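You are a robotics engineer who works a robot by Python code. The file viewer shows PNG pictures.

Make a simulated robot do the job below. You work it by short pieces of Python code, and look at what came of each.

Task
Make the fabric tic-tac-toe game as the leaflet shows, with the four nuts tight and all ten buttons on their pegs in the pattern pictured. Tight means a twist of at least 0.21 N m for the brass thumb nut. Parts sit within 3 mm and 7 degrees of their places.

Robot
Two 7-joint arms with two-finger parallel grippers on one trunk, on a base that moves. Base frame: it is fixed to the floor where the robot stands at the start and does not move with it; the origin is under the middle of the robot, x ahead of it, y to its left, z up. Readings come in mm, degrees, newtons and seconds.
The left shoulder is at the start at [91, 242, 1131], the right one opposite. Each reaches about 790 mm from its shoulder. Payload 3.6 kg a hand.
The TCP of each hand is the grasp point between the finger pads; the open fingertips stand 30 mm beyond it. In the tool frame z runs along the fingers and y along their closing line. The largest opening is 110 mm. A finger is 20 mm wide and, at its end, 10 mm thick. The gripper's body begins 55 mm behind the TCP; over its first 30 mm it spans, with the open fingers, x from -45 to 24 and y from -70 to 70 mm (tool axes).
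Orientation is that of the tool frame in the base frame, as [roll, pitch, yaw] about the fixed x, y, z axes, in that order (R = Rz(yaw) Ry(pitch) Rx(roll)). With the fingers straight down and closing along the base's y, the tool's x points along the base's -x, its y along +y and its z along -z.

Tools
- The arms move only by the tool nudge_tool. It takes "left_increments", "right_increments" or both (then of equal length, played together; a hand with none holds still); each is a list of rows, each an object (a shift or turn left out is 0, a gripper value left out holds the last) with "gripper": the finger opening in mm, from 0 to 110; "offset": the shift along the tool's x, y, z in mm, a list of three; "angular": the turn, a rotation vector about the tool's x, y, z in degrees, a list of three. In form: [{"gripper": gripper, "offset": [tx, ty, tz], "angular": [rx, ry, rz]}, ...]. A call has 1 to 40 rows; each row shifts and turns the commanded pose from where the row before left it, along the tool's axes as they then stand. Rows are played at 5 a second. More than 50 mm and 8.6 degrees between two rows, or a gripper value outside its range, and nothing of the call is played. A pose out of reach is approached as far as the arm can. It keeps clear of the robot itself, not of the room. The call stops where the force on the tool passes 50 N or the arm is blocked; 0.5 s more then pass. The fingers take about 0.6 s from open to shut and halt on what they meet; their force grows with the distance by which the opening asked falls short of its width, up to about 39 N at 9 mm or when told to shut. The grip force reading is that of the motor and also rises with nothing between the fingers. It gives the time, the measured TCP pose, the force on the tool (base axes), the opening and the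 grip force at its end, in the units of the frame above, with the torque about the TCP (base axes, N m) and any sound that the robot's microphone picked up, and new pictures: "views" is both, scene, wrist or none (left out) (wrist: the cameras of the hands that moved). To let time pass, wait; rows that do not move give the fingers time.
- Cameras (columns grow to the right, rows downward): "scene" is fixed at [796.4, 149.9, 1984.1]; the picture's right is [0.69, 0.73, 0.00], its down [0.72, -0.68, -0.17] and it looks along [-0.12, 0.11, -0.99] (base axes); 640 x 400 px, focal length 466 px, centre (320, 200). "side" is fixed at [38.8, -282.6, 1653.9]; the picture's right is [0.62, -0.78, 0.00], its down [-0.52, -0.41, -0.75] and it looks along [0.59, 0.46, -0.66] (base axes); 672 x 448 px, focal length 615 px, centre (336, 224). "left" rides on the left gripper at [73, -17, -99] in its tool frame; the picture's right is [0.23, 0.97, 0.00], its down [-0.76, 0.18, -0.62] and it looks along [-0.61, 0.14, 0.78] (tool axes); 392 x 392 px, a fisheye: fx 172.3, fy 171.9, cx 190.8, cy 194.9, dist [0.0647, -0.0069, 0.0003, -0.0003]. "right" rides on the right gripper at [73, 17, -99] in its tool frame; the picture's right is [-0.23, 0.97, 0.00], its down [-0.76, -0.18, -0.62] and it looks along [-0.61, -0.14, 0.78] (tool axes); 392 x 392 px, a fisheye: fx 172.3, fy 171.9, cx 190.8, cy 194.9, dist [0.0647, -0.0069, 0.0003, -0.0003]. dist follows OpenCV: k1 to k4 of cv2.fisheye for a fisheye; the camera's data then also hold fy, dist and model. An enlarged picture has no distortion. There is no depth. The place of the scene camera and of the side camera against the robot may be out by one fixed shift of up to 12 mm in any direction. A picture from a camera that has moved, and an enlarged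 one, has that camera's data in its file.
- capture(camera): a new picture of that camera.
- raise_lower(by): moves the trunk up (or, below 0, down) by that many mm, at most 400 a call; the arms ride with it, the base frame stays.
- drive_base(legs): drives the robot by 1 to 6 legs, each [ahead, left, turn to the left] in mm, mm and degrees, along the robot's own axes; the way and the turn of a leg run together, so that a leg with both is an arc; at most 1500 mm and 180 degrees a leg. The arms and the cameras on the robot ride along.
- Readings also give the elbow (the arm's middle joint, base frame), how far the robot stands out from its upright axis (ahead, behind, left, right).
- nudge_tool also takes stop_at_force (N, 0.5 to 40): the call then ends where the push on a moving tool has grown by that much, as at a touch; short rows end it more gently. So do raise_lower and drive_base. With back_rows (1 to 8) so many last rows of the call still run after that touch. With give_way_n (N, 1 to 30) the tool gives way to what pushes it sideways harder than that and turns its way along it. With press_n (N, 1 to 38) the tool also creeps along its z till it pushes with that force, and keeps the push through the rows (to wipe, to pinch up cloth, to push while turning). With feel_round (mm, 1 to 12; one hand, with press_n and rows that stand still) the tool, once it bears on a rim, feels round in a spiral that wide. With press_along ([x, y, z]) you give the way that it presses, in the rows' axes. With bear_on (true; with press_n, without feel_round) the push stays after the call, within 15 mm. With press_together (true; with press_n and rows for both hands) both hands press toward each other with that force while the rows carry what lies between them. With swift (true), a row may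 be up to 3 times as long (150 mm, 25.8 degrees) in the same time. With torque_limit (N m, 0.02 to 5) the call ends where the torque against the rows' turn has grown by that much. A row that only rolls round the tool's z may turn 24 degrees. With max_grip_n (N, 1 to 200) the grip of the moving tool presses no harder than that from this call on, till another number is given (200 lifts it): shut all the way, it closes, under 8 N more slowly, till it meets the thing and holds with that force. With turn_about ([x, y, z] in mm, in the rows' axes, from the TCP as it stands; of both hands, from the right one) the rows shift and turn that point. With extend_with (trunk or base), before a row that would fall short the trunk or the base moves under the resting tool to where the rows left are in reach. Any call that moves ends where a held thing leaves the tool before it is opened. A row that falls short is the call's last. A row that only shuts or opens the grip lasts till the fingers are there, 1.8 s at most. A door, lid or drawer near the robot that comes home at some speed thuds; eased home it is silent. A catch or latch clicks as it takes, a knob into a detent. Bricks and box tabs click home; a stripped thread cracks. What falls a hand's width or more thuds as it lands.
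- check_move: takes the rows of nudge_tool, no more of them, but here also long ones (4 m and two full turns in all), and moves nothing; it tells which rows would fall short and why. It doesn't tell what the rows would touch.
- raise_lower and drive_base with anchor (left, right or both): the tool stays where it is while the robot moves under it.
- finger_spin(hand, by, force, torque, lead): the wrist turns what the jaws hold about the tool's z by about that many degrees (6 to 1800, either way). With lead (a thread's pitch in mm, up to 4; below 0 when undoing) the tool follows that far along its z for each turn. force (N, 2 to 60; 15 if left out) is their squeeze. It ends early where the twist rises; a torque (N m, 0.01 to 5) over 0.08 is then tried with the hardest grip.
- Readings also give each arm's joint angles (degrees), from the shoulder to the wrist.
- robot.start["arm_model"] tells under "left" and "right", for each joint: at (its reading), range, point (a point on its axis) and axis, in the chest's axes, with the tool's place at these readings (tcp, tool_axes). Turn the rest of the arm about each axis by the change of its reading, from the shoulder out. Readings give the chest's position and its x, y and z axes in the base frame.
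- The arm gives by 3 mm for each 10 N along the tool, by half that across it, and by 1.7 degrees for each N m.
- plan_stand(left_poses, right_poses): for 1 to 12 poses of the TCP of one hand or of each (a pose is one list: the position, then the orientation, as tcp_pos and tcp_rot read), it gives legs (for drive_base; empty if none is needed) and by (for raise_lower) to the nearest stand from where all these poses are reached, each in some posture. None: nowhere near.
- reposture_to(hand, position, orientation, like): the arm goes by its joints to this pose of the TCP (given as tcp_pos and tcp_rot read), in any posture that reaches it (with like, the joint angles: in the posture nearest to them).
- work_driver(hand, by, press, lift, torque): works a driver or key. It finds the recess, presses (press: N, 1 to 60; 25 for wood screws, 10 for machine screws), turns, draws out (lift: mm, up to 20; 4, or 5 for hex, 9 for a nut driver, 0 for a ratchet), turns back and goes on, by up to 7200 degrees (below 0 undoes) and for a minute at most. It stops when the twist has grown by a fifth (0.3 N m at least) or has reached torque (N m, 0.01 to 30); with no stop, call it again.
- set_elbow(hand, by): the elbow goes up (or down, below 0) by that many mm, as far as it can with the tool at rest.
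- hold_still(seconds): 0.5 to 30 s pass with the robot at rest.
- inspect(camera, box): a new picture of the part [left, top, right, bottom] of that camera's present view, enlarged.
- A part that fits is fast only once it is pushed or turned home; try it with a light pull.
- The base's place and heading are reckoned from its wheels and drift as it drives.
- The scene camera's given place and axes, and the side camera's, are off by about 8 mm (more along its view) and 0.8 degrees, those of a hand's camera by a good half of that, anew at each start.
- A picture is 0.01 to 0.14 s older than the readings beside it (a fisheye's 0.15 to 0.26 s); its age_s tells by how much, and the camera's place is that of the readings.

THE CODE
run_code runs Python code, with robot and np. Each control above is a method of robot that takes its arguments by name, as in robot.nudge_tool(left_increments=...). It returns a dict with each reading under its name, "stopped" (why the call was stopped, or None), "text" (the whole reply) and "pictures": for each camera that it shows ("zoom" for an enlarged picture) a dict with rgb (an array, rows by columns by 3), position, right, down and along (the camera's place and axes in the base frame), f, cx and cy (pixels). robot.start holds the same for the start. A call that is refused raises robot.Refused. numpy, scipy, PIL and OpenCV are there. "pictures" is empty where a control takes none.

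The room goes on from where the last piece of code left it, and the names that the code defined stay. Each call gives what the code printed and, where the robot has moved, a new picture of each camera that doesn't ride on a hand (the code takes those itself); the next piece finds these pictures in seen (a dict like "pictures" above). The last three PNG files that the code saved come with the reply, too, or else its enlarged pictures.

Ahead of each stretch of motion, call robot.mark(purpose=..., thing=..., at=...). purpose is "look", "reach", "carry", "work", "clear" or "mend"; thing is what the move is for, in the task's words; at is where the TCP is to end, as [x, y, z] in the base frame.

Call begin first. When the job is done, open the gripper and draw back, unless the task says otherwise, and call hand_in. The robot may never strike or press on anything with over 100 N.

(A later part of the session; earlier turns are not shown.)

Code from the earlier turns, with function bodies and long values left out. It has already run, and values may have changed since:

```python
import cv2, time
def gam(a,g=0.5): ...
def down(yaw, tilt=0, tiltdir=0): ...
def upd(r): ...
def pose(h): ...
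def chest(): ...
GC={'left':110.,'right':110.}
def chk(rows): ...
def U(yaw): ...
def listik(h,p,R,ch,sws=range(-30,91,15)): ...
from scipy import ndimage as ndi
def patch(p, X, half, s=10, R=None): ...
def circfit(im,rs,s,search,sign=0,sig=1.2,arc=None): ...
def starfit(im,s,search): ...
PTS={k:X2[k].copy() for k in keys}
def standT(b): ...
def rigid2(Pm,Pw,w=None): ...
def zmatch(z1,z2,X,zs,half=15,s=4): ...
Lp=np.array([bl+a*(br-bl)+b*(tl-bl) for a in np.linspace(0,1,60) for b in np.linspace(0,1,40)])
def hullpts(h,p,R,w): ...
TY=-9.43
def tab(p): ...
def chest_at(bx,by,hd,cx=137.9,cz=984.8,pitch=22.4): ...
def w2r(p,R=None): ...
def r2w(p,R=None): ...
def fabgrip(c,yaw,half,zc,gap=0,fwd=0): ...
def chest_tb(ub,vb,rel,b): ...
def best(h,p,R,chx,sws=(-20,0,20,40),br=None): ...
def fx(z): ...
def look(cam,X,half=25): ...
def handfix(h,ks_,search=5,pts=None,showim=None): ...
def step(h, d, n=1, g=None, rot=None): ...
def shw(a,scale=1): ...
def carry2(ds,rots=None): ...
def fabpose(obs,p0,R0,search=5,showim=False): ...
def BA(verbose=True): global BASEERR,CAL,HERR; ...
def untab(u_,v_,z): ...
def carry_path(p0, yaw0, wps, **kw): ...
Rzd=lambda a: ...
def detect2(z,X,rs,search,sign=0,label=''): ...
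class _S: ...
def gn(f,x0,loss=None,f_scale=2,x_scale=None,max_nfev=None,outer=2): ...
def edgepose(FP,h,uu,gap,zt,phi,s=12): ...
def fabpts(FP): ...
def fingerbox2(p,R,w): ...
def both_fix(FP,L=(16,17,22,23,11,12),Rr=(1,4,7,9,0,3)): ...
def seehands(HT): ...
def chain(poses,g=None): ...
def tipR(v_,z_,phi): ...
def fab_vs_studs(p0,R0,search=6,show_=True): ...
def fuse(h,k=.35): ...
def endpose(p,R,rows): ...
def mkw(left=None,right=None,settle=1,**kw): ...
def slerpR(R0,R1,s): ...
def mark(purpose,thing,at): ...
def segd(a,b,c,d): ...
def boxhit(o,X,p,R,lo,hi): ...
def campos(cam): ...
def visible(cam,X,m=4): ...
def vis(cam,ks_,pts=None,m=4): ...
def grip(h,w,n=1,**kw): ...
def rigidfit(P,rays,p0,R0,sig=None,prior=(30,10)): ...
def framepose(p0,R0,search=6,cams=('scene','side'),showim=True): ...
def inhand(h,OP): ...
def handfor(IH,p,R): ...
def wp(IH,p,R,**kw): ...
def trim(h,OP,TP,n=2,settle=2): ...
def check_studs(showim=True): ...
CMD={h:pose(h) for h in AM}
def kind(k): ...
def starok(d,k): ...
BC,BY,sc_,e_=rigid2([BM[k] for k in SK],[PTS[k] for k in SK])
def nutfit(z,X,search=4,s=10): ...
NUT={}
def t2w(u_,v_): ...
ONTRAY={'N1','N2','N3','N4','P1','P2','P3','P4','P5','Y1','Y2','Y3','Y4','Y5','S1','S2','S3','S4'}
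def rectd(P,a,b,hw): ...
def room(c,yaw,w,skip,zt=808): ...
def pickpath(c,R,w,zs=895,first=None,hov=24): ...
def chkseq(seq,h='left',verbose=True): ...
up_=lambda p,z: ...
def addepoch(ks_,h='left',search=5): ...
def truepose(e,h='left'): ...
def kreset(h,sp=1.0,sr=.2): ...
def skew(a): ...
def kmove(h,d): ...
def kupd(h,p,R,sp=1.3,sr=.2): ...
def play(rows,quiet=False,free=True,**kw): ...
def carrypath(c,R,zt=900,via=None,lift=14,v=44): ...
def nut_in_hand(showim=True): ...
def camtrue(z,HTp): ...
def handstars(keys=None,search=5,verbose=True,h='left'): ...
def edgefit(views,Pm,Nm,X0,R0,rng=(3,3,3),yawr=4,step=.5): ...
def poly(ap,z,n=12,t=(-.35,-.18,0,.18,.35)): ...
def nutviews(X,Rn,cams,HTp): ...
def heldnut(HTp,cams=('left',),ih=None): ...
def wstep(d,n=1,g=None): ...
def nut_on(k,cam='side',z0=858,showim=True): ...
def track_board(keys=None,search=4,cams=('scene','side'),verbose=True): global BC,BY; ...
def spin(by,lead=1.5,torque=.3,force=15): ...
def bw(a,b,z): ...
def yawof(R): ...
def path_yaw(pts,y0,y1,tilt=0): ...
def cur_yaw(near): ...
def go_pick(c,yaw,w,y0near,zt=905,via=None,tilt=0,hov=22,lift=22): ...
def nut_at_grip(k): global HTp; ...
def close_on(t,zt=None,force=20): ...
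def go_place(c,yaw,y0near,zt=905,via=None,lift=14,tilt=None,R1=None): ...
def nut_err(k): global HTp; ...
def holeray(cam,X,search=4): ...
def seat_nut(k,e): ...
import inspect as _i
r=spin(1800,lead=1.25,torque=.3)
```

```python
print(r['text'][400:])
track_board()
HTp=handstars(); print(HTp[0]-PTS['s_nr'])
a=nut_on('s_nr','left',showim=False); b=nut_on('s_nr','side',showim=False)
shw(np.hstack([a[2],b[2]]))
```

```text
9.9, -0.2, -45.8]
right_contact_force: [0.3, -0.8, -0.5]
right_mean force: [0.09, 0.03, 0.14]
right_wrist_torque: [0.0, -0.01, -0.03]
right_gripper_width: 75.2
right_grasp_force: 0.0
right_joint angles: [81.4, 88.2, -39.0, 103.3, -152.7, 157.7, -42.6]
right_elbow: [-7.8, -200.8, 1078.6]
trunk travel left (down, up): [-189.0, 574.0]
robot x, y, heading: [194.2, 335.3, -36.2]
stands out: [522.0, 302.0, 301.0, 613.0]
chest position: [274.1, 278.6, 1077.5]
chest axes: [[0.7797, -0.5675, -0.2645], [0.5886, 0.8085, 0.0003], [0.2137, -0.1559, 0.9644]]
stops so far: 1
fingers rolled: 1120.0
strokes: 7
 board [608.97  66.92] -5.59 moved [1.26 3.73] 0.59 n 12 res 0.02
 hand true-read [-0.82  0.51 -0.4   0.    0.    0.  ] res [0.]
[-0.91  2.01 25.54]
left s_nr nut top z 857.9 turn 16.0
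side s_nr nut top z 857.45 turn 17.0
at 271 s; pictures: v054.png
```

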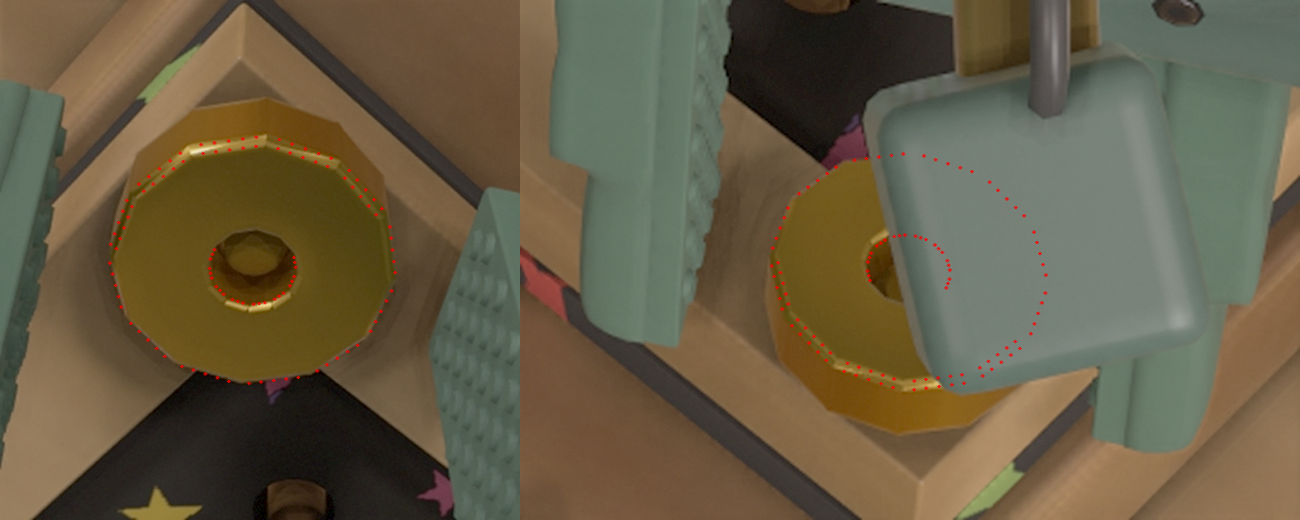

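```python
mark('work','brass thumb nut',PTS['s_nr']+[0,0,24])
r=spin(1080,lead=1.25,torque=.3)
print([l for l in r['text'].split('\n')][-6:])
track_board()
HTp=handstars(); print(HTp[0]-PTS['s_nr'])
a=nut_on('s_nr','left',showim=False); b=nut_on('s_nr','side',showim=False)
shw(np.hstack([a[2],b[2]]))
```

```text
t 331.6 stopped: None
left [512.7, -17.7, 880.6] [-179.0, 0.6, -155.4] F [0.5, 0.9, -0.1] [-0.06, 0.02, 0.2] T [-0.01, 0.02, 0.02] w 40.0 g 0.1 
   q [92.7, -6.2, -76.0, 84.2, 121.6, -130.5, -165.2] elbow [638.1, 235.7, 1010.3]
  >> stops so far: 1 | fingers rolled: 900.0 | strokes: 6
['stands out: [522.0, 302.0, 300.0, 613.0]', 'chest position: [274.3, 278.5, 1077.1]', 'chest axes: [[0.7796, -0.5674, -0.265], [0.5885, 0.8085, 0.0003], [0.2141, -0.1562, 0.9642]]', 'stops so far: 1', 'fingers rolled: 900.0', 'strokes: 6']
 board [609.06  66.98] -5.62 moved [1.34 3.79] 0.55 n 13 res 0.02
 hand true-read [-0.96  0.53 -0.49  0.    0.    0.  ] res [0.]
[ 0.32  1.79 26.25]
left s_nr nut top z 856.75 turn 6.5
side s_nr nut top z 856.35 turn 5.0
at 332 s; pictures: scene, side, v055.png
```

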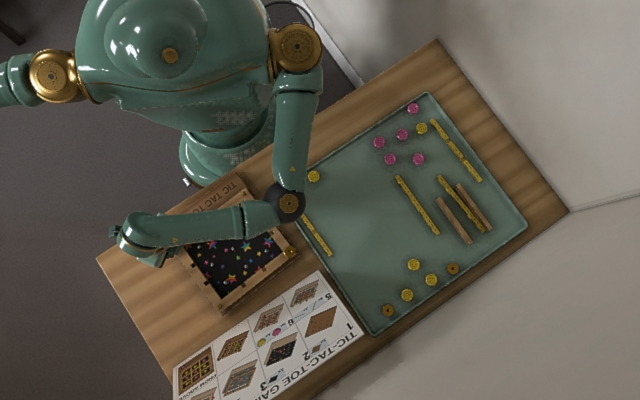

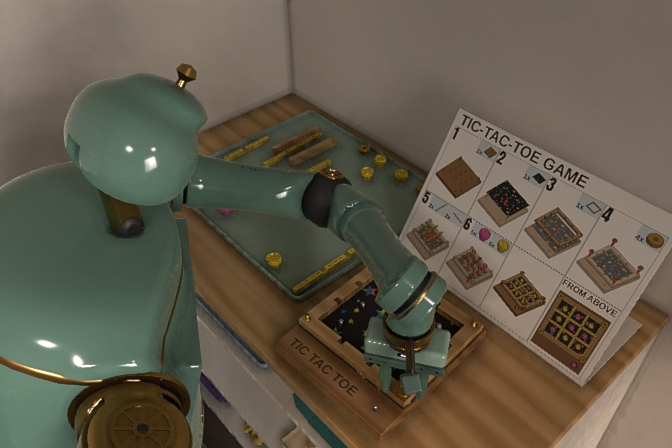

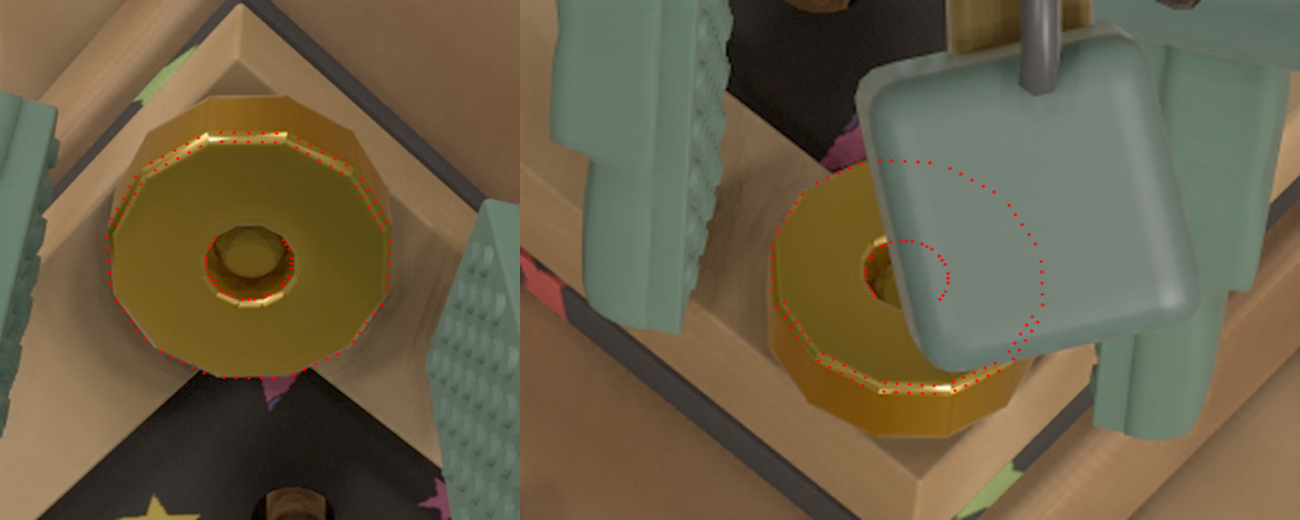

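```python
print({k:v for k,v in r.items() if k not in ('pictures','text')})
print(r['text'])
a=look('side',PTS['s_nr']+[0,0,5],45); b=look('scene',PTS['s_nr']+[0,0,5],45); c=robot.capture(camera='left')['pictures']['left']
print(nut_on('s_fl','side',showim=False)[:2],nut_on('s_fl','scene',showim=False)[:2])
shw(np.hstack([cv2.resize(gam(x['rgb'],.6),(600,600)) for x in (a,b,c)]))
```

```text
{'stopped': None, 't': 331.6, 'left_tcp_pos': [512.7, -17.7, 880.6], 'left_tcp_rot': [-179.0, 0.6, -155.4], 'left_contact_force': [0.5, 0.9, -0.1], 'left_mean force': [-0.06, 0.02, 0.2], 'left_wrist_torque': [-0.01, 0.02, 0.02], 'left_gripper_width': 40.0, 'left_grasp_force': 0.1, 'left_joint angles': [92.7, -6.2, -76.0, 84.2, 121.6, -130.5, -165.2], 'left_elbow': [638.1, 235.7, 1010.3], 'right_tcp_pos': [225.0, -315.2, 1021.5], 'right_tcp_rot': [179.9, -0.2, -45.8], 'right_contact_force': [-0.6, 0.5, 0.6], 'right_mean force': [-0.03, 0.14, -0.39], 'right_wrist_torque': [-0.01, -0.01, -0.04], 'right_gripper_width': 75.2, 'right_grasp_force': 0.0, 'right_joint angles': [81.6, 88.2, -39.0, 103.3, -152.9, 158.0, -42.8], 'right_elbow': [-5.8, -198.1, 1080.4], 'trunk travel left (down, up)': [-189.0, 574.0], 'robot x, y, heading': [194.2, 335.3, -36.2], 'stands out': [522.0, 302.0, 300.0, 613.0], 'chest position': [274.3, 278.5, 1077.1], 'chest axes': [[0.7796, -0.5674, -0.265], [0.5885, 0.8085, 0.0003], [0.2141, -0.1562, 0.9642]], 'stops so far': 1, 'fingers rolled': 900.0, 'strokes': 6}
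t: 331.6
left_tcp_pos: [512.7, -17.7, 880.6]
left_tcp_rot: [-179.0, 0.6, -155.4]
left_contact_force: [0.5, 0.9, -0.1]
left_mean force: [-0.06, 0.02, 0.2]
left_wrist_torque: [-0.01, 0.02, 0.02]
left_gripper_width: 40.0
left_grasp_force: 0.1
left_joint angles: [92.7, -6.2, -76.0, 84.2, 121.6, -130.5, -165.2]
left_elbow: [638.1, 235.7, 1010.3]
right_tcp_pos: [225.0, -315.2, 1021.5]
right_tcp_rot: [179.9, -0.2, -45.8]
right_contact_force: [-0.6, 0.5, 0.6]
right_mean force: [-0.03, 0.14, -0.39]
right_wrist_torque: [-0.01, -0.01, -0.04]
right_gripper_width: 75.2
right_grasp_force: 0.0
right_joint angles: [81.6, 88.2, -39.0, 103.3, -152.9, 158.0, -42.8]
right_elbow: [-5.8, -198.1, 1080.4]
trunk travel left (down, up): [-189.0, 574.0]
robot x, y, heading: [194.2, 335.3, -36.2]
stands out: [522.0, 302.0, 300.0, 613.0]
chest position: [274.3, 278.5, 1077.1]
chest axes: [[0.7796, -0.5674, -0.265], [0.5885, 0.8085, 0.0003], [0.2141, -0.1562, 0.9642]]
stops so far: 1
fingers rolled: 900.0
strokes: 6
side s_fl nut top z 848.8 turn 5.5
scene s_fl nut top z 851.8 turn 8.0
(np.float64(848.8), np.float64(5.5)) (np.float64(851.7999999999997), np.float64(8.0))
at 332 s; pictures: v056.png
```

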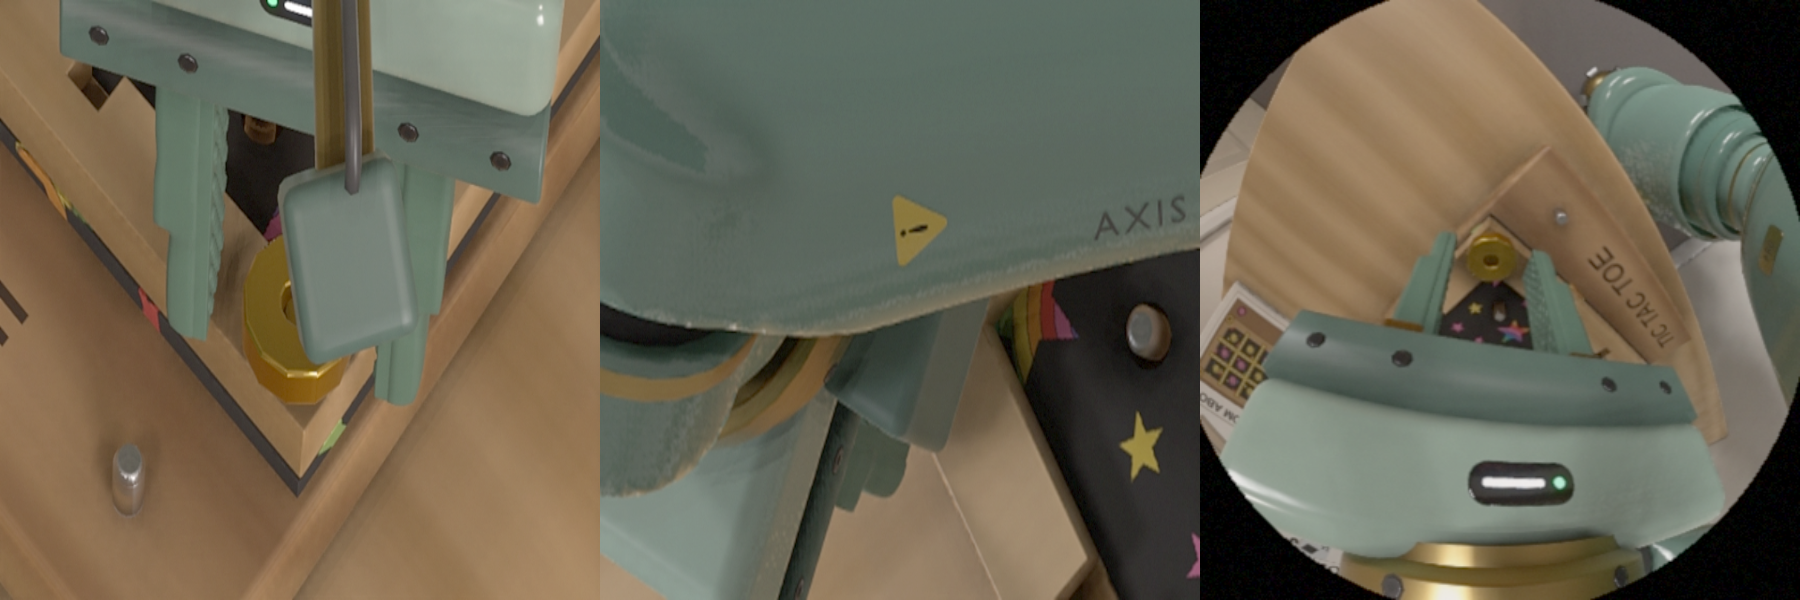

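```python
y0=cur_yaw(-336); print('yaw',y0)
p0,R0=r2w(*CMD['left']); tgt=p0+np.r_[PTS['s_nr'][:2]-HTp[0][:2],0]*0.8; tgt[2]=875.8
mark('reach','brass thumb nut',tgt)
rows=mkw(left=[dict(p=tgt,R=down(-264.4),v=10)],settle=3)
if chk(rows):
    r=play(rows,stop_at_force=6)
    HTp=handstars(); print(HTp[0]-PTS['s_nr'])
    a=nut_on('s_nr','left',showim=False); b=nut_on('s_nr','side',showim=False)
    c=robot.capture(camera='left')['pictures']['left']
    shw(np.hstack([a[2],b[2],cv2.resize(gam(c['rgb'],.6),(520,520))]))
```

```text
yaw -336.46050897721597
16 rows: every row is in reach
t 335.0 left at [508.31 -28.56 877.2 ] [180.0, 0.1, -83.3] err [-0.07 -0.87  1.4 ] F [-0.27, 0.09, 0.15] T [0.01, -0.03, 0.02] w 40.0 g 0.0 q [ 102.   -5.  -87.   83.  124. -113. -102.]
 hand true-read [-1.64 -0.46 -0.1  -0.01 -0.05  0.09] res [0.01 0.04 0.02 0.03 0.03]
[-0.7  -1.5  23.23]
left s_nr nut top z 856.7 turn 7.5
side s_nr nut top z 856.3 turn 7.5
at 335 s; pictures: scene, side, v057.png
```

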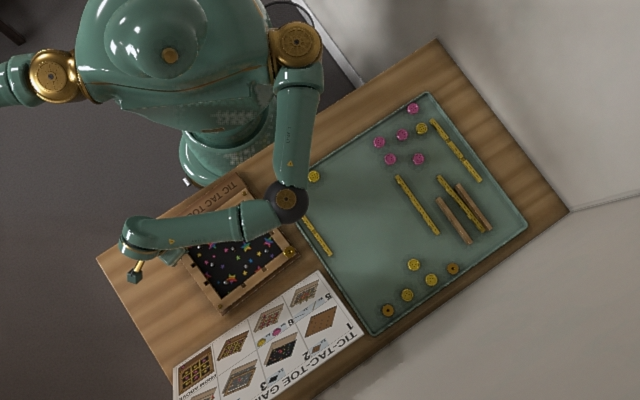

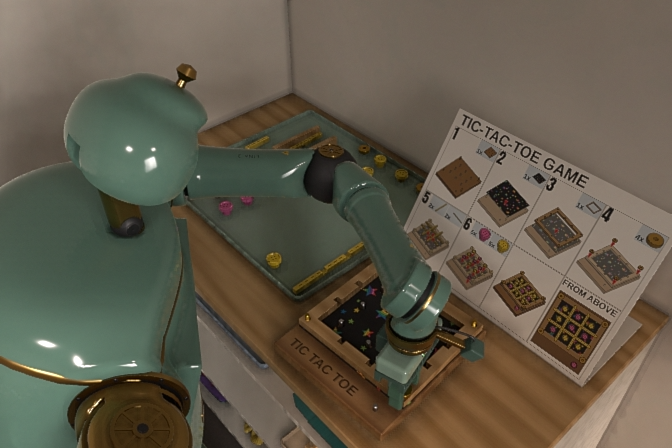

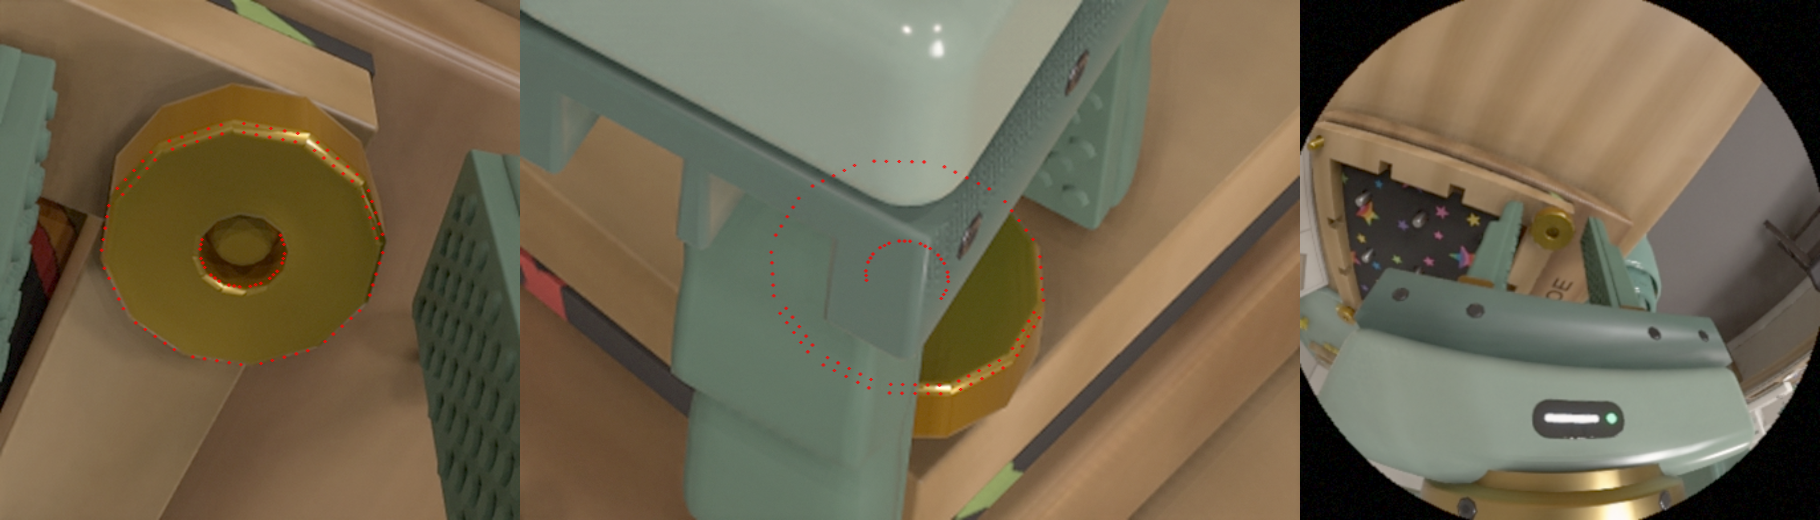

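```python
mark('work','brass thumb nut',PTS['s_nr']+[0,0,21.5])
r=play({'left':wstep([.5,1.1,-2.0],1)+[{'gripper':0.}]},free=False,max_grip_n=200)
r=play({'left':[{'angular':[0,0,1.0]} for _ in range(40)]},free=False,torque_limit=.28)
print(r['stopped'])
```

```text
t 335.7 left at [508.54 -26.97 873.9 ] [180.0, 0.0, -83.4] err [-0.32 -0.05 -0.43] F [0.4, -1.2, 1.7] T [0.0, -0.06, -0.09] w 25.3 g 39.0 q [ 102.   -5.  -87.   83.  124. -113. -102.]
t 337.7 left at [508.55 -26.67 873.9 ] [180.0, 0.1, -89.2] err None F [-0.5, -0.6, 0.4] T [-0.14, -0.09, -0.07] w 24.8 g 38.7 q [ 101.   -5.  -86.   83.  123. -114. -108.]
  >> stopped in row 7 (left hand): the torque grew by the amount asked; the commanded pose is now the measured one
stopped in row 7 (left hand): the torque grew by the amount asked; the commanded pose is now the measured one
at 338 s; pictures: scene, side
```

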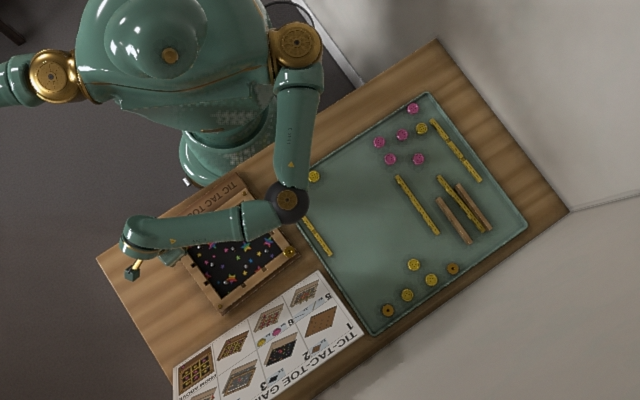

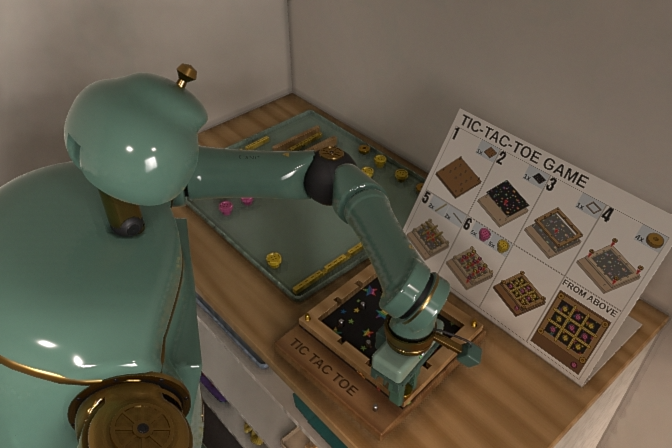

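```python
HTp=handstars(); a=nut_on('s_nr','left',showim=False)
r=upd(robot.hold_still(seconds=.5)); T0=r['left_wrist_torque'][2]; print(r['left_wrist_torque'])
r=play({'left':[{'angular':[0,0,.7]} for _ in range(40)]},free=False,torque_limit=float(.30-min(T0,0.1)))
track_board(); HTp=handstars(); b=nut_on('s_nr','left',showim=False); shw(np.hstack([a[2],b[2]]))
```

```text
hand true-read [-0.46 -1.46  0.82 -0.    0.01 -0.03] res [0.01 0.05 0.02 0.05 0.  ]
left s_nr nut top z 856.6 turn 10.0
[0.13, 0.01, 0.06]
t 339.2 left at [508.55 -26.67 873.9 ] [179.9, 0.1, -89.6] err None F [-0.9, 1.8, 0.7] T [-0.02, 0.01, -0.12] w 24.8 g 39.1 q [ 101.   -5.  -86.   83.  123. -114. -108.]
  >> stopped in row 3 (left hand): the torque grew by the amount asked; the commanded pose is now the measured one
 board [609.06  66.98] -5.63 moved [1.35 3.8 ] 0.55 n 14 res 0.03
 hand true-read [-1.03 -0.46 -0.41  0.01  0.04 -0.05] res [0.03 0.04 0.04 0.05 0.03]
left s_nr nut top z 856.5 turn 10.0
at 339 s; pictures: scene, side, v058.png
```

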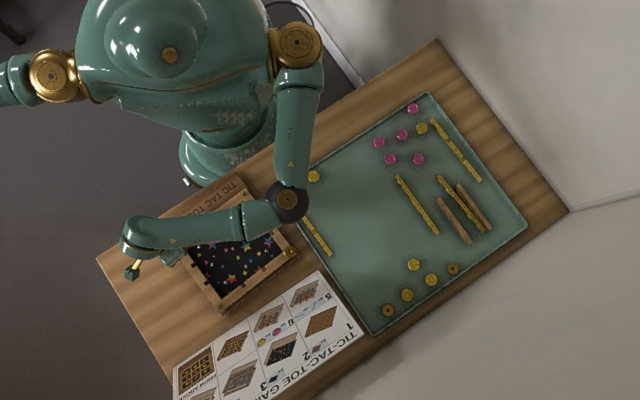

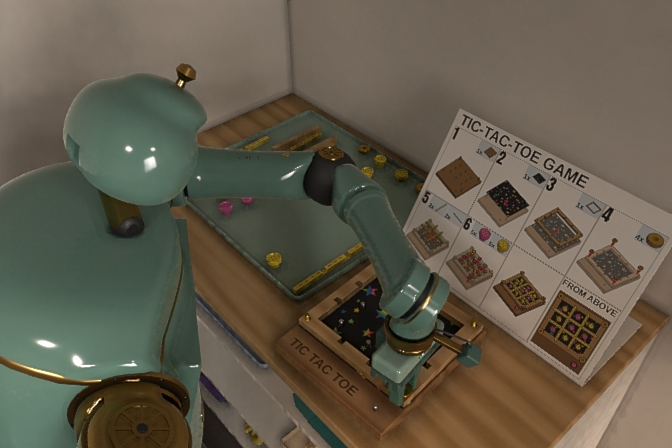

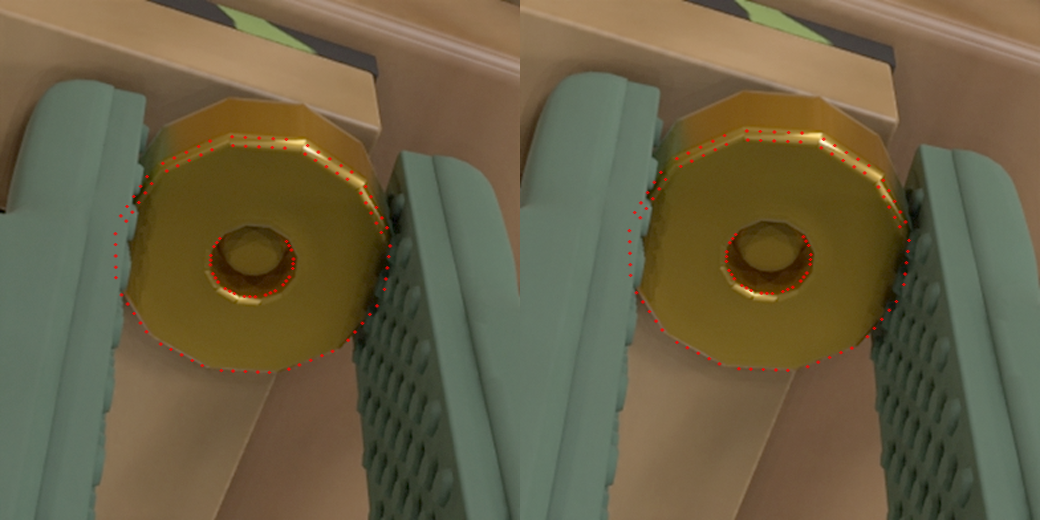

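```python
def tq(n=6):
    T=[]
    for _ in range(n):
        r=upd(robot.capture(camera='side')) if False else upd(robot.hold_still(seconds=.5))
        T.append(r['left_wrist_torque'])
    T=np.array(T); print(' Tz',T[:,2],'mean',T.mean(0).round(3),'F',r['left_mean force'],r['left_tcp_rot'],r['left_gripper_width']); return T[:,2].mean()
c=robot.capture(camera='side'); print([k for k in c.keys()])
tq(4)
```

```text
['stopped', 'text', 'taken', 'pictures']
 Tz [-0.06  0.05 -0.11  0.09] mean [ 0.08  0.06 -0.01] F [-1.54, 1.6, 1.09] [179.9, 0.1, -89.4] 24.8
at 341 s; pictures: scene, side
```

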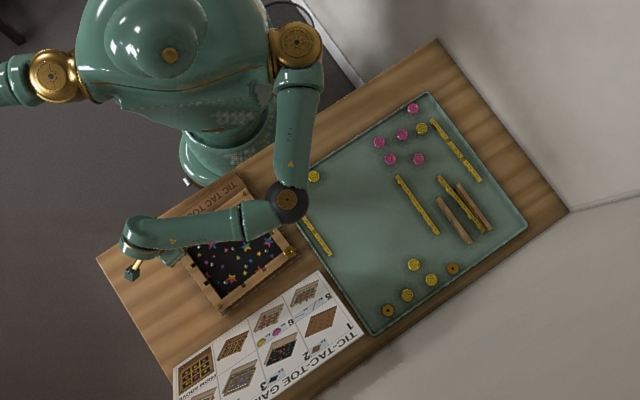

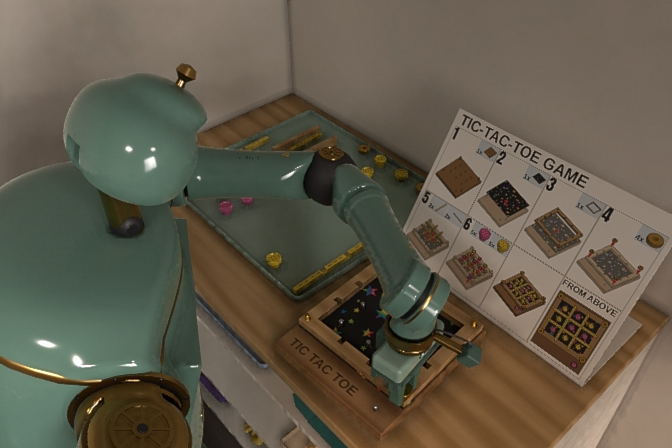

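```python
r=play({'left':[{'angular':[0,0,.7]} for _ in range(3)]},free=False)
m=tq(5)
HTp=handstars(); b=nut_on('s_nr','left',showim=False); shw(b[2])
```

```text
t 342.1 left at [508.64 -26.77 873.8 ] [179.8, 0.2, -90.6] err [ 0.1 -0.1 -0.1] F [-2.7, -1.4, -0.4] T [-0.03, -0.08, 0.41] w 24.8 g 38.7 q [ 101.   -5.  -86.   83.  123. -115. -109.]
 Tz [0.23 0.21 0.19 0.18 0.14] mean [ 0.01 -0.01  0.19] F [-3.22, -1.05, 0.26] [179.6, 0.2, -91.2] 24.8
 hand true-read [-2.46 -0.99 -0.3   0.01  0.    0.03] res [0.02 0.05 0.02 0.01 0.02]
left s_nr nut top z 856.75 turn 6.5
at 345 s; pictures: scene, side, v059.png
```

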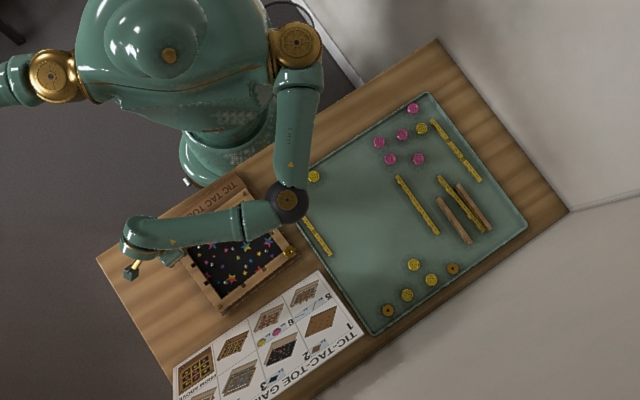

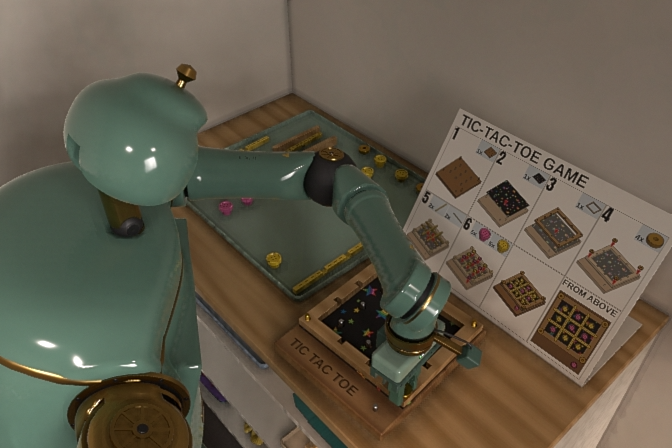

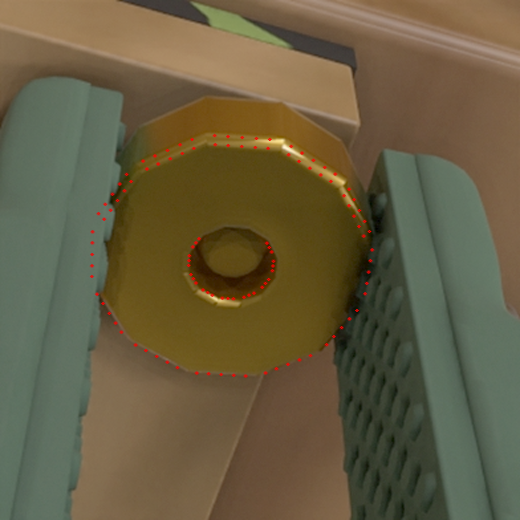

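```python
def nutang(k,z0=856.6):
    global HTp
    HTp=handstars(verbose=False); X=np.r_[PTS[k][:2],z0]; q=camtrue(look('left',X,20),HTp); s=16; half=17
    im=patch(q,X,half,s); _,ci,cj,r_=circfit(im,[4.15],s,2,0)
    g=ndi.gaussian_filter(np.log(im.astype(float)+12),(1,1,0)); gy=np.gradient(g,axis=0); gx=np.gradient(g,axis=1)
    cl=HTp[1][:2,1]; best=(-1,); t=np.linspace(-3,3,13)
    for a0 in np.arange(0,30,.25):
        a=np.radians(a0+30*np.arange(12)); a=a[np.abs(np.cos(a)*cl[0]+np.sin(a)*cl[1])<.75][:,None]; v=0
        for aa in a:
            vv=[]
            for ap in np.arange(12.,14.3,.1):
                x=ap*np.cos(aa)-t*np.sin(aa); y=ap*np.sin(aa)+t*np.cos(aa); ii=ci-x*s; jj=cj-y*s
                d=np.stack([(ndi.map_coordinates(gy[...,c],[ii,jj],order=1)*np.cos(aa)+ndi.map_coordinates(gx[...,c],[ii,jj],order=1)*np.sin(aa)) for c in range(3)],-1)
                vv.append(np.linalg.norm(d.mean(0)))
            v+=np.sqrt(max(vv))
        v/=len(a)
        if v>best[0]: best=(v,a0)
    return best[1],gam(im,.6)
track_board(); a0,i0=nutang('s_nr'); B0=BY
r=play({'left':[{'angular':[0,0,.7]} for _ in range(6)]},free=False)
m=tq(2)
track_board(); a1,i1=nutang('s_nr'); print('nut',a0,a1,'board',BY-B0); shw(np.hstack([i0,i1]))
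```

```text
board [609.07  66.98] -5.62 moved [1.36 3.8 ] 0.55 n 14 res 0.03
t 346.7 left at [508.55 -26.67 873.8 ] [179.8, 0.1, -94.9] err [ 0.   0.  -0.1] F [1.6, -1.7, -0.2] T [-0.26, -0.19, 0.35] w 24.8 g 39.1 q [ 100.   -5.  -86.   83.  123. -116. -113.]
 Tz [0.21 0.13] mean [-0.05 -0.03  0.17] F [1.49, -0.98, -3.26] [179.9, 0.1, -95.2] 24.8
 board [608.79  67.29] -5.8 moved [1.08 4.1 ] 0.37 n 14 res 0.03
nut 6.75 5.25 board -0.18114279774159758
at 348 s; pictures: scene, side, v060.png
```

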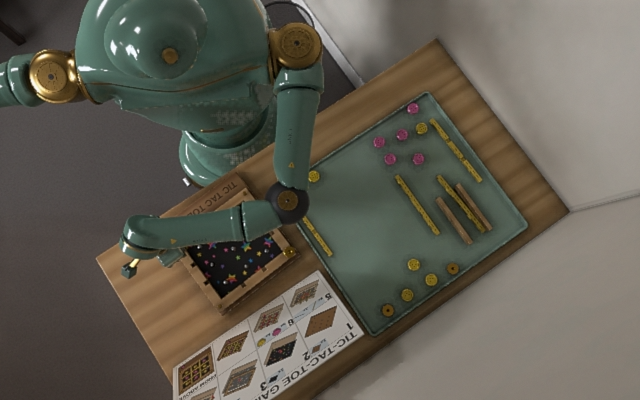

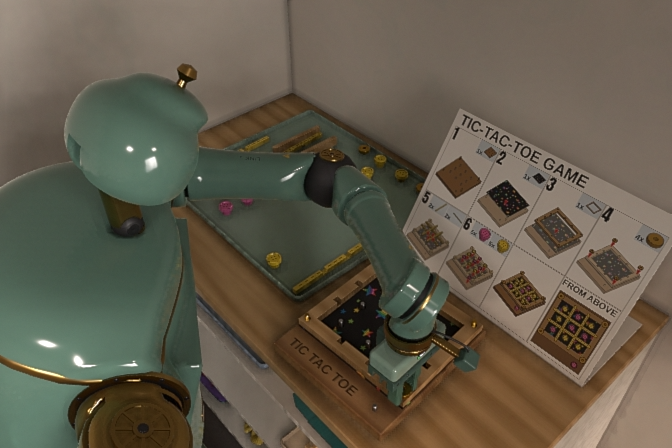

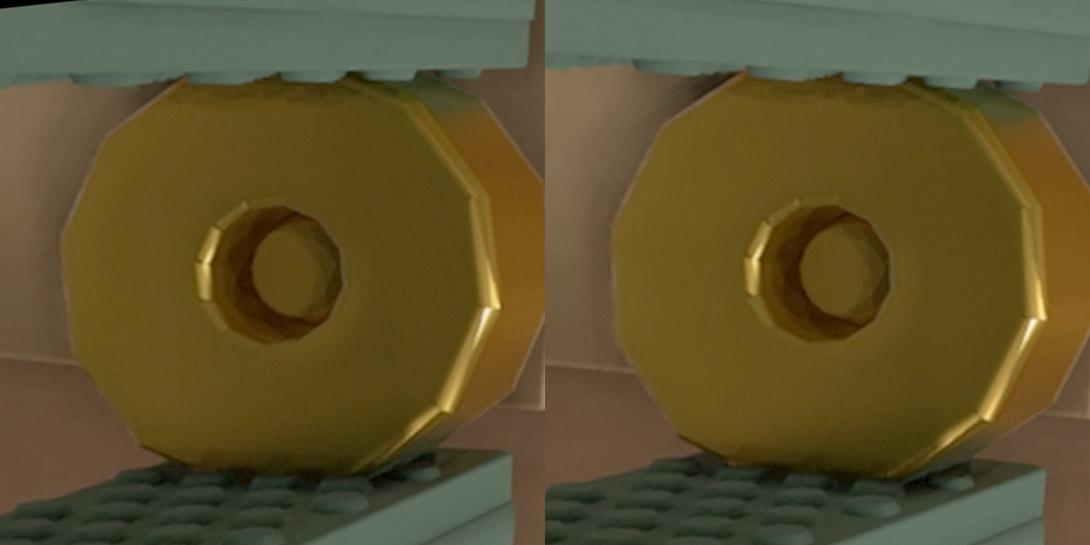

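```python
B0=BY; a0,i0=a1,i1
r=play({'left':[{'angular':[0,0,1.0]} for _ in range(12)]},free=False)
m=tq(2)
track_board(); a1,i1=nutang('s_nr'); print('nut',a0,a1,'board',BY-B0); shw(np.hstack([i0,i1]))
```

```text
t 350.4 left at [507.47 -25.65 874.2 ] [179.8, 0.3, -106.3] err [-1.1  1.   0.3] F [1.3, 0.5, 0.5] T [-0.05, -0.07, 0.61] w 25.6 g 38.4 q [  99.   -5.  -84.   83.  123. -118. -123.]
 Tz [0.48 0.39] mean [-0.18 -0.22  0.43] F [1.32, -0.27, -0.04] [179.8, 0.2, -107.0] 25.6
 board [608.78  67.3 ] -5.81 moved [1.07 4.11] 0.36 n 14 res 0.03
nut 5.25 25.75 board -0.00481266093656707
at 351 s; pictures: scene, side, v061.png
```

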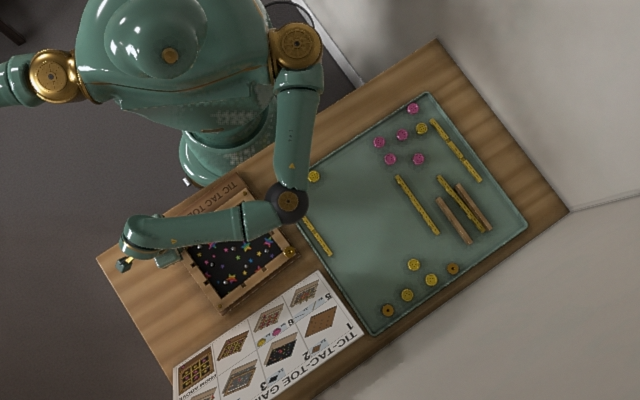

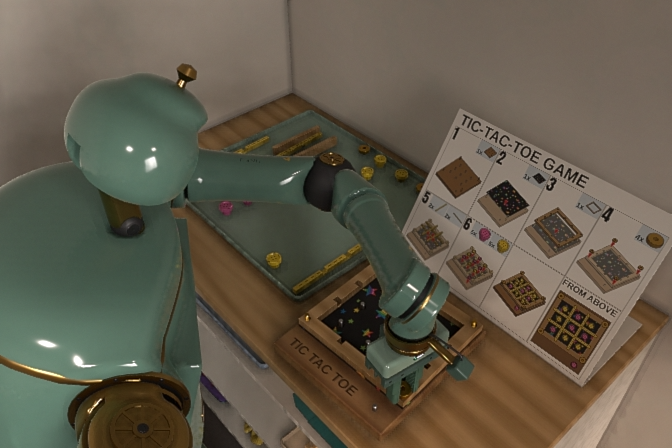

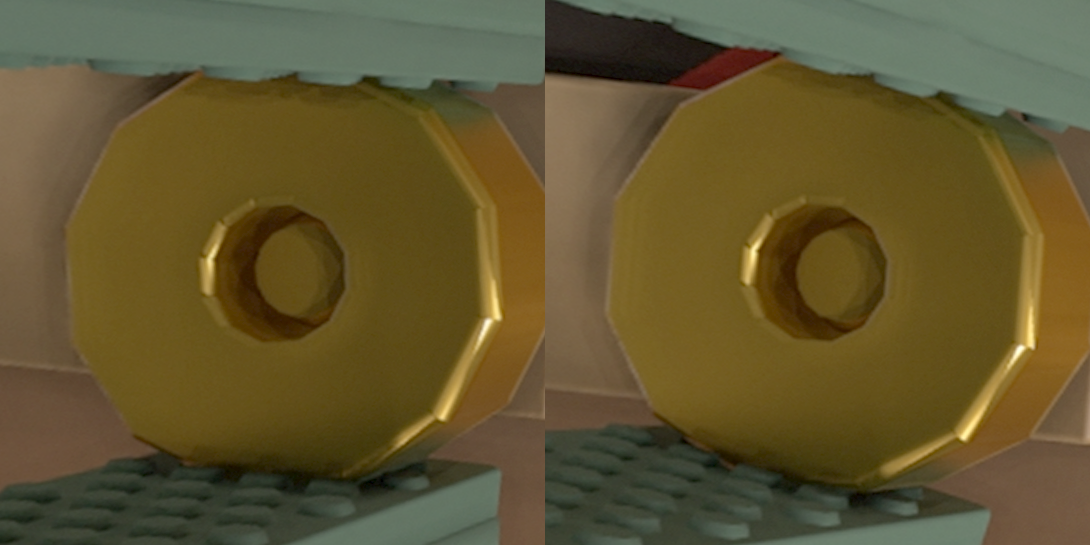

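```python
print(ONTRAY, NUT)
for k in ['N3','N4','Y3','Y4','Y5']: print(k,PTS[k],tab(PTS[k]))
for k in ['s_nl','s_fr','s_fl','s_nr']: print(k,PTS[k],tab(PTS[k]))
print(robot.start['arm_model']['left'])
```

```text
{'Y3', 'N3', 'N4', 'S4', 'Y4', 'P2', 'Y1', 'P5', 'S2', 'P4', 'P1', 'Y2', 'S1', 'P3', 'Y5', 'S3'} {'N1': np.float64(3.0), 'N2': np.float64(5.0), 'N3': np.float64(23.0), 'N4': np.float64(9.0)}
N3 [978.52 238.37 818.77] [515.12 530.13 818.77]
N4 [1018.82  427.01  818.75] [523.97 722.83 818.75]
Y3 [944.38 362.89 824.45] [461.04 647.37 824.45]
Y4 [999.79 367.62 824.46] [514.93 661.12 824.46]
Y5 [984.73 298.03 824.46] [511.48 590.   824.46]
s_nl [527.81 180.08 854.08] [ 80.06 398.79 854.08]
s_fr [689.78 -45.46 853.96] [276.78 202.83 853.96]
s_fl [710.84 161.44 853.85] [263.67 410.38 853.85]
s_nr [506.78 -26.86 853.86] [ 93.22 191.19 853.86]
{'at': [58.01, 88.35, -21.85, 125.8, 160.59, -143.31, 95.84], 'range': [[-66.0, 170.0], [-23.0, 147.0], [-147.0, 147.0], [2.0, 144.0], [-164.0, 164.0], [-164.0, 164.0], [-172.0, 172.0]], 'point': [[19.4, 173.6, 0.2], [19.4, 241.7, 0.2], [21.7, 335.2, -1.2], [50.5, 553.2, 12.7], [123.9, 522.0, 67.3], [249.2, 405.8, 162.9], [260.2, 405.8, 109.0]], 'axis': [[0.0, -1.0, 0.0], [0.5293, 0.0, 0.8484], [-0.0244, -0.9996, 0.0152], [0.5901, -0.0266, -0.8069], [-0.6402, 0.5934, -0.4878], [-0.9437, 0.087, 0.3191], [-0.1986, -0.0002, 0.9801]], 'slides': [False, False, False, False, False, False, False], 'tcp': [287.0, 405.8, -23.3], 'tool_axes': [[-0.9801, -0.001, -0.1986], [-0.0011, 1.0, 0.0], [0.1986, 0.0002, -0.9801]]}
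at 351 s; pictures: none, as the robot has not moved
```

```python
LT=np.array([tab(p) for p in Lp]); print('leaflet',LT.min(0),LT.max(0))
def handpts(w=40):
    P=[[x,y,z] for x in(-45,-10,24) for y in(-70,-35,0,35,70) for z in(-55,-85)]
    P+=[[x,y,z] for x in(-48,24) for y in(-70,0,70) for z in(-110,)]
    P+=[[57*np.cos(a),57*np.sin(a),z] for a in np.radians(np.arange(0,360,30)) for z in(-120,-160,-200,-240)]
    P+=[np.array([73,-17,-99])+d for d in np.array([[a,b,c] for a in(-22,26) for b in(-22,22) for c in(-25,20)])]
    P+=[[x,s*(w/2+t),z] for x in(-10,10) for s in(1,-1) for t,z in((0,30),(10,30),(16,-10))]
    return np.array(P,float)
def clear_(p,R,w=40):
    T=np.array([tab(x) for x in p+handpts(w)@R.T]); u,v,z=T.T
    dl=np.maximum(np.maximum(v-445,(340+(z-800)/1.732-u)*.866),z-1065)
    return (582-u).min(),dl.min(),(1067-v).min()
def poses_of(rows,h='left'):
    p,R=CMD[h]; out=[]
    for row in rows:
        p,R=endpose(p,R,[row]); out.append(r2w(p,R))
    return out
def clearpath(rows):
    C=np.array([clear_(*x) for x in poses_of(rows['left'])]); print(' clearance wall/leaflet/left wall',C.min(0).round(),'at rows',C.argmin(0)+1,'of',len(C))
p0,R0=r2w(*CMD['left']); y0=cur_yaw(-287); c=up_(PTS['N3'],839.5); print(y0)
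W=path_yaw([dict(p=p0+[0,0,22],f=0.02,v=16,r=0),dict(p=up_(p0,915),f=.06,r=30),dict(p=untab(170,400,915),f=.36,r=90),dict(p=untab(290,545,915),f=.72,r=90),dict(p=untab(490,535,900),f=.97,g=39,r=35),dict(p=up_(c,868),f=1,v=24,r=0)],y0,-7,6)
GC['left']=39.
rows=mkw(left=W,settle=0,wmax=8.4); print(len(rows['left'])); clearpath(rows)
print(clear_(c,down(-7,6,TY)),clear_(c,down(-7)))
listik('left',*w2r(c,down(-7,6,TY)),chest())
```

```text
leaflet [335.94  23.07 804.65] [ 491.58  444.63 1065.39]
-288.96049176980137
38
 clearance wall/leaflet/left wall [ 23.  10. 439.] at rows [38 33 28] of 38
(np.float64(22.78236656747754), np.float64(14.180305568842414), np.float64(464.89287434018127)) (np.float64(9.926979798589286), np.float64(14.18030556884247), np.float64(464.89287434018127))
  sw -30 [  86.   35.  -52.   51.   96. -115.   76.] margin 49 j 6 elbow [735. 440. 998.]
  sw -15 [  92.   38.  -70.   51.  105. -107.   75.] margin 49 j 4 elbow [ 740.  449. 1022.]
  sw 0 [100.  39. -88.  51. 114. -98.  72.] margin 49 j 4 elbow [ 744.  452. 1049.]
  sw 0 [ 100.   39.  -88.   51. -126.   98. -168.] margin 4 j 7 elbow [ 744.  452. 1049.]
  sw 15 [ 108.   38. -107.   51.  124.  -89.   68.] margin 40 j 3 elbow [ 744.  448. 1075.]
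  sw 15 [ 108.   38. -107.   51. -109.   89. -164.] margin 8 j 7 elbow [ 744.  448. 1075.]
  sw 30 [ 115.   36. -125.   51.  135.  -81.   64.] margin 22 j 3 elbow [ 742.  438. 1100.]
  sw 30 [ 115.   36. -125.   51.  -91.   81. -163.] margin 9 j 7 elbow [ 742.  438. 1100.]
  sw 30 [-65. 144.  55.  51. 135. -81.  64.] margin 1 j 1 elbow [ 742.  438. 1100.]
  sw 30 [ -65.  144.   55.   51.  -91.   81. -163.] margin 1 j 1 elbow [ 742.  438. 1100.]
  sw 45 [ 121.   31. -142.   51.  147.  -74.   57.] margin 5 j 3 elbow [ 738.  422. 1121.]
  sw 45 [ 121.   31. -142.   51.  -74.   74. -164.] margin 5 j 3 elbow [ 738.  422. 1121.]
at 351 s; pictures: none, as the robot has not moved
```

```python
W=path_yaw([dict(p=p0+[0,0,22],f=0.02,v=16,r=0),dict(p=up_(p0,915),f=.06,r=30),dict(p=untab(170,400,915),f=.36,r=90),dict(p=untab(290,560,915),f=.74,r=90),dict(p=untab(490,542,900),f=.98,r=35),dict(p=up_(c,866),f=1,v=24,r=0)],y0,-7,6)
rows=mkw(left=W,settle=0,wmax=8.4); clearpath(rows)
mark('clear','brass thumb nut',p0+[0,0,22])
r=grip('left',39)
mark('reach','brass thumb nut',c)
if len(rows['left'])<=40 and chk(rows):
    r=play(rows)
    r=upd(robot.hold_still(seconds=.5))
    t=nut_at_grip('N3'); print(HTp[0]-c)
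    cc=robot.capture(camera='left')['pictures']['left']; shw(cv2.resize(gam(cc['rgb'],.6),(700,700)))
```

```text
clearance wall/leaflet/left wall [ 23.  14. 429.] at rows [38 38 28] of 38
t 352.5 left at [507.16 -25.94 874.1 ] [179.8, 0.1, -107.9] err [-1.4  0.7  0.2] F [0.31, 0.0, -0.25] T [-0.01, 0.0, 0.01] w 39.5 g 0.0 q [  99.   -5.  -84.   83.  123. -118. -124.]
38 rows: every row is in reach
t 360.5 left at [977.67 240.4  866.4 ] [-179.6, 5.9, 174.3] err [-0.89  2.01  0.4 ] F [-0.2, -0.6, 0.2] T [-0.02, 0.01, -0.02] w 39.5 g 0.0 q [ 117.   38. -120.   53.  133.  -86.   67.]
 hand true-read [-0.38  0.81  1.63  0.02 -0.   -0.06] res [0.02 0.01 0.05 0.03 0.03]
 nut top in tool [ 3.61 -2.04 49.06]
[-1.24  2.53 28.43]
at 361 s; pictures: scene, side, v062.png
```

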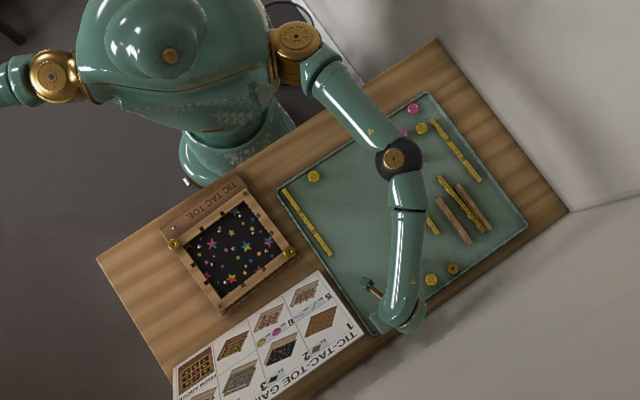

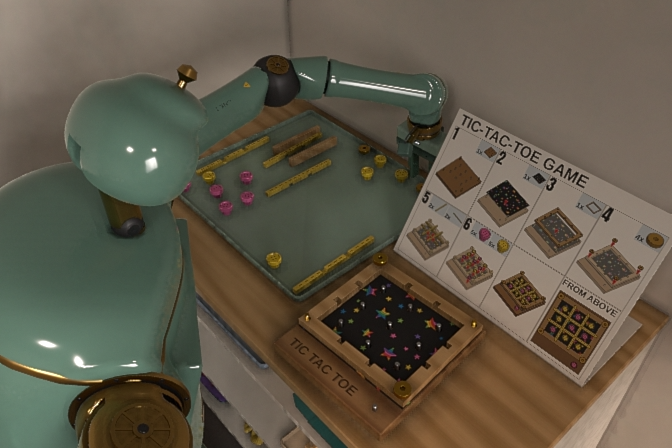

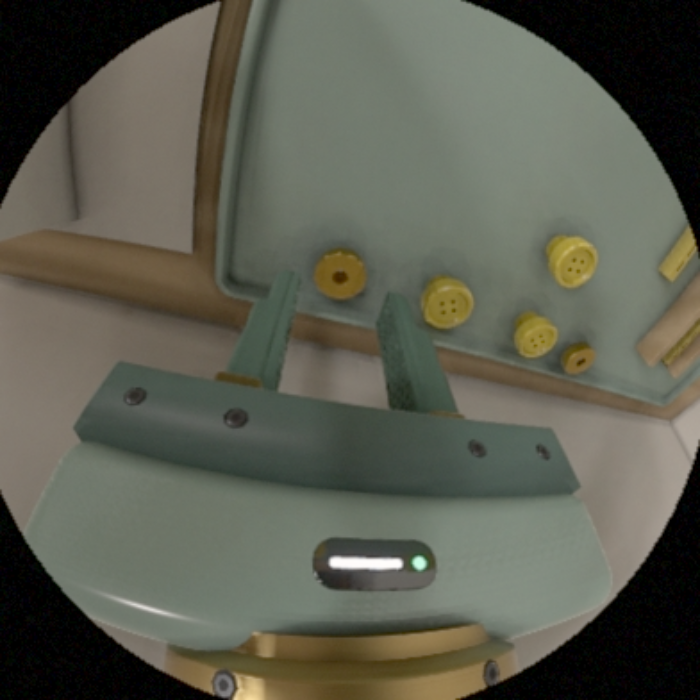

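```python
uh,vh=U(TY)
kupd('left',*w2r(*HTp),sp=1.0)
c=up_(PTS['N3'],839.5)-2.6*uh
rows=mkw(left=[dict(p=c+[0,0,14],R=down(-7,6,TY),v=14,r=0),dict(p=c,v=7)],settle=3)
r=play(rows,stop_at_force=8)
t=nut_at_grip('N3'); print(HTp[0]-c)
```

```text
t 362.8 left at [976.93 238.21 838.2 ] [-179.6, 6.0, 174.2] err [ 0.98 -0.57 -1.3 ] F [0.3, -0.13, 0.17] T [0.01, 0.0, -0.02] w 39.5 g 0.1 q [ 114.   37. -120.   53.  131.  -83.   66.]
 hand true-read [-0.56  1.01  0.21  0.   -0.02  0.  ] res [0.04 0.08 0.06 0.06 0.06]
 nut top in tool [-0.16 -0.45 19.77]
[ 0.41  0.42 -1.09]
at 363 s; pictures: scene, side, 1440_zoom.png, 1441_zoom.png, 1442_zoom.png
```

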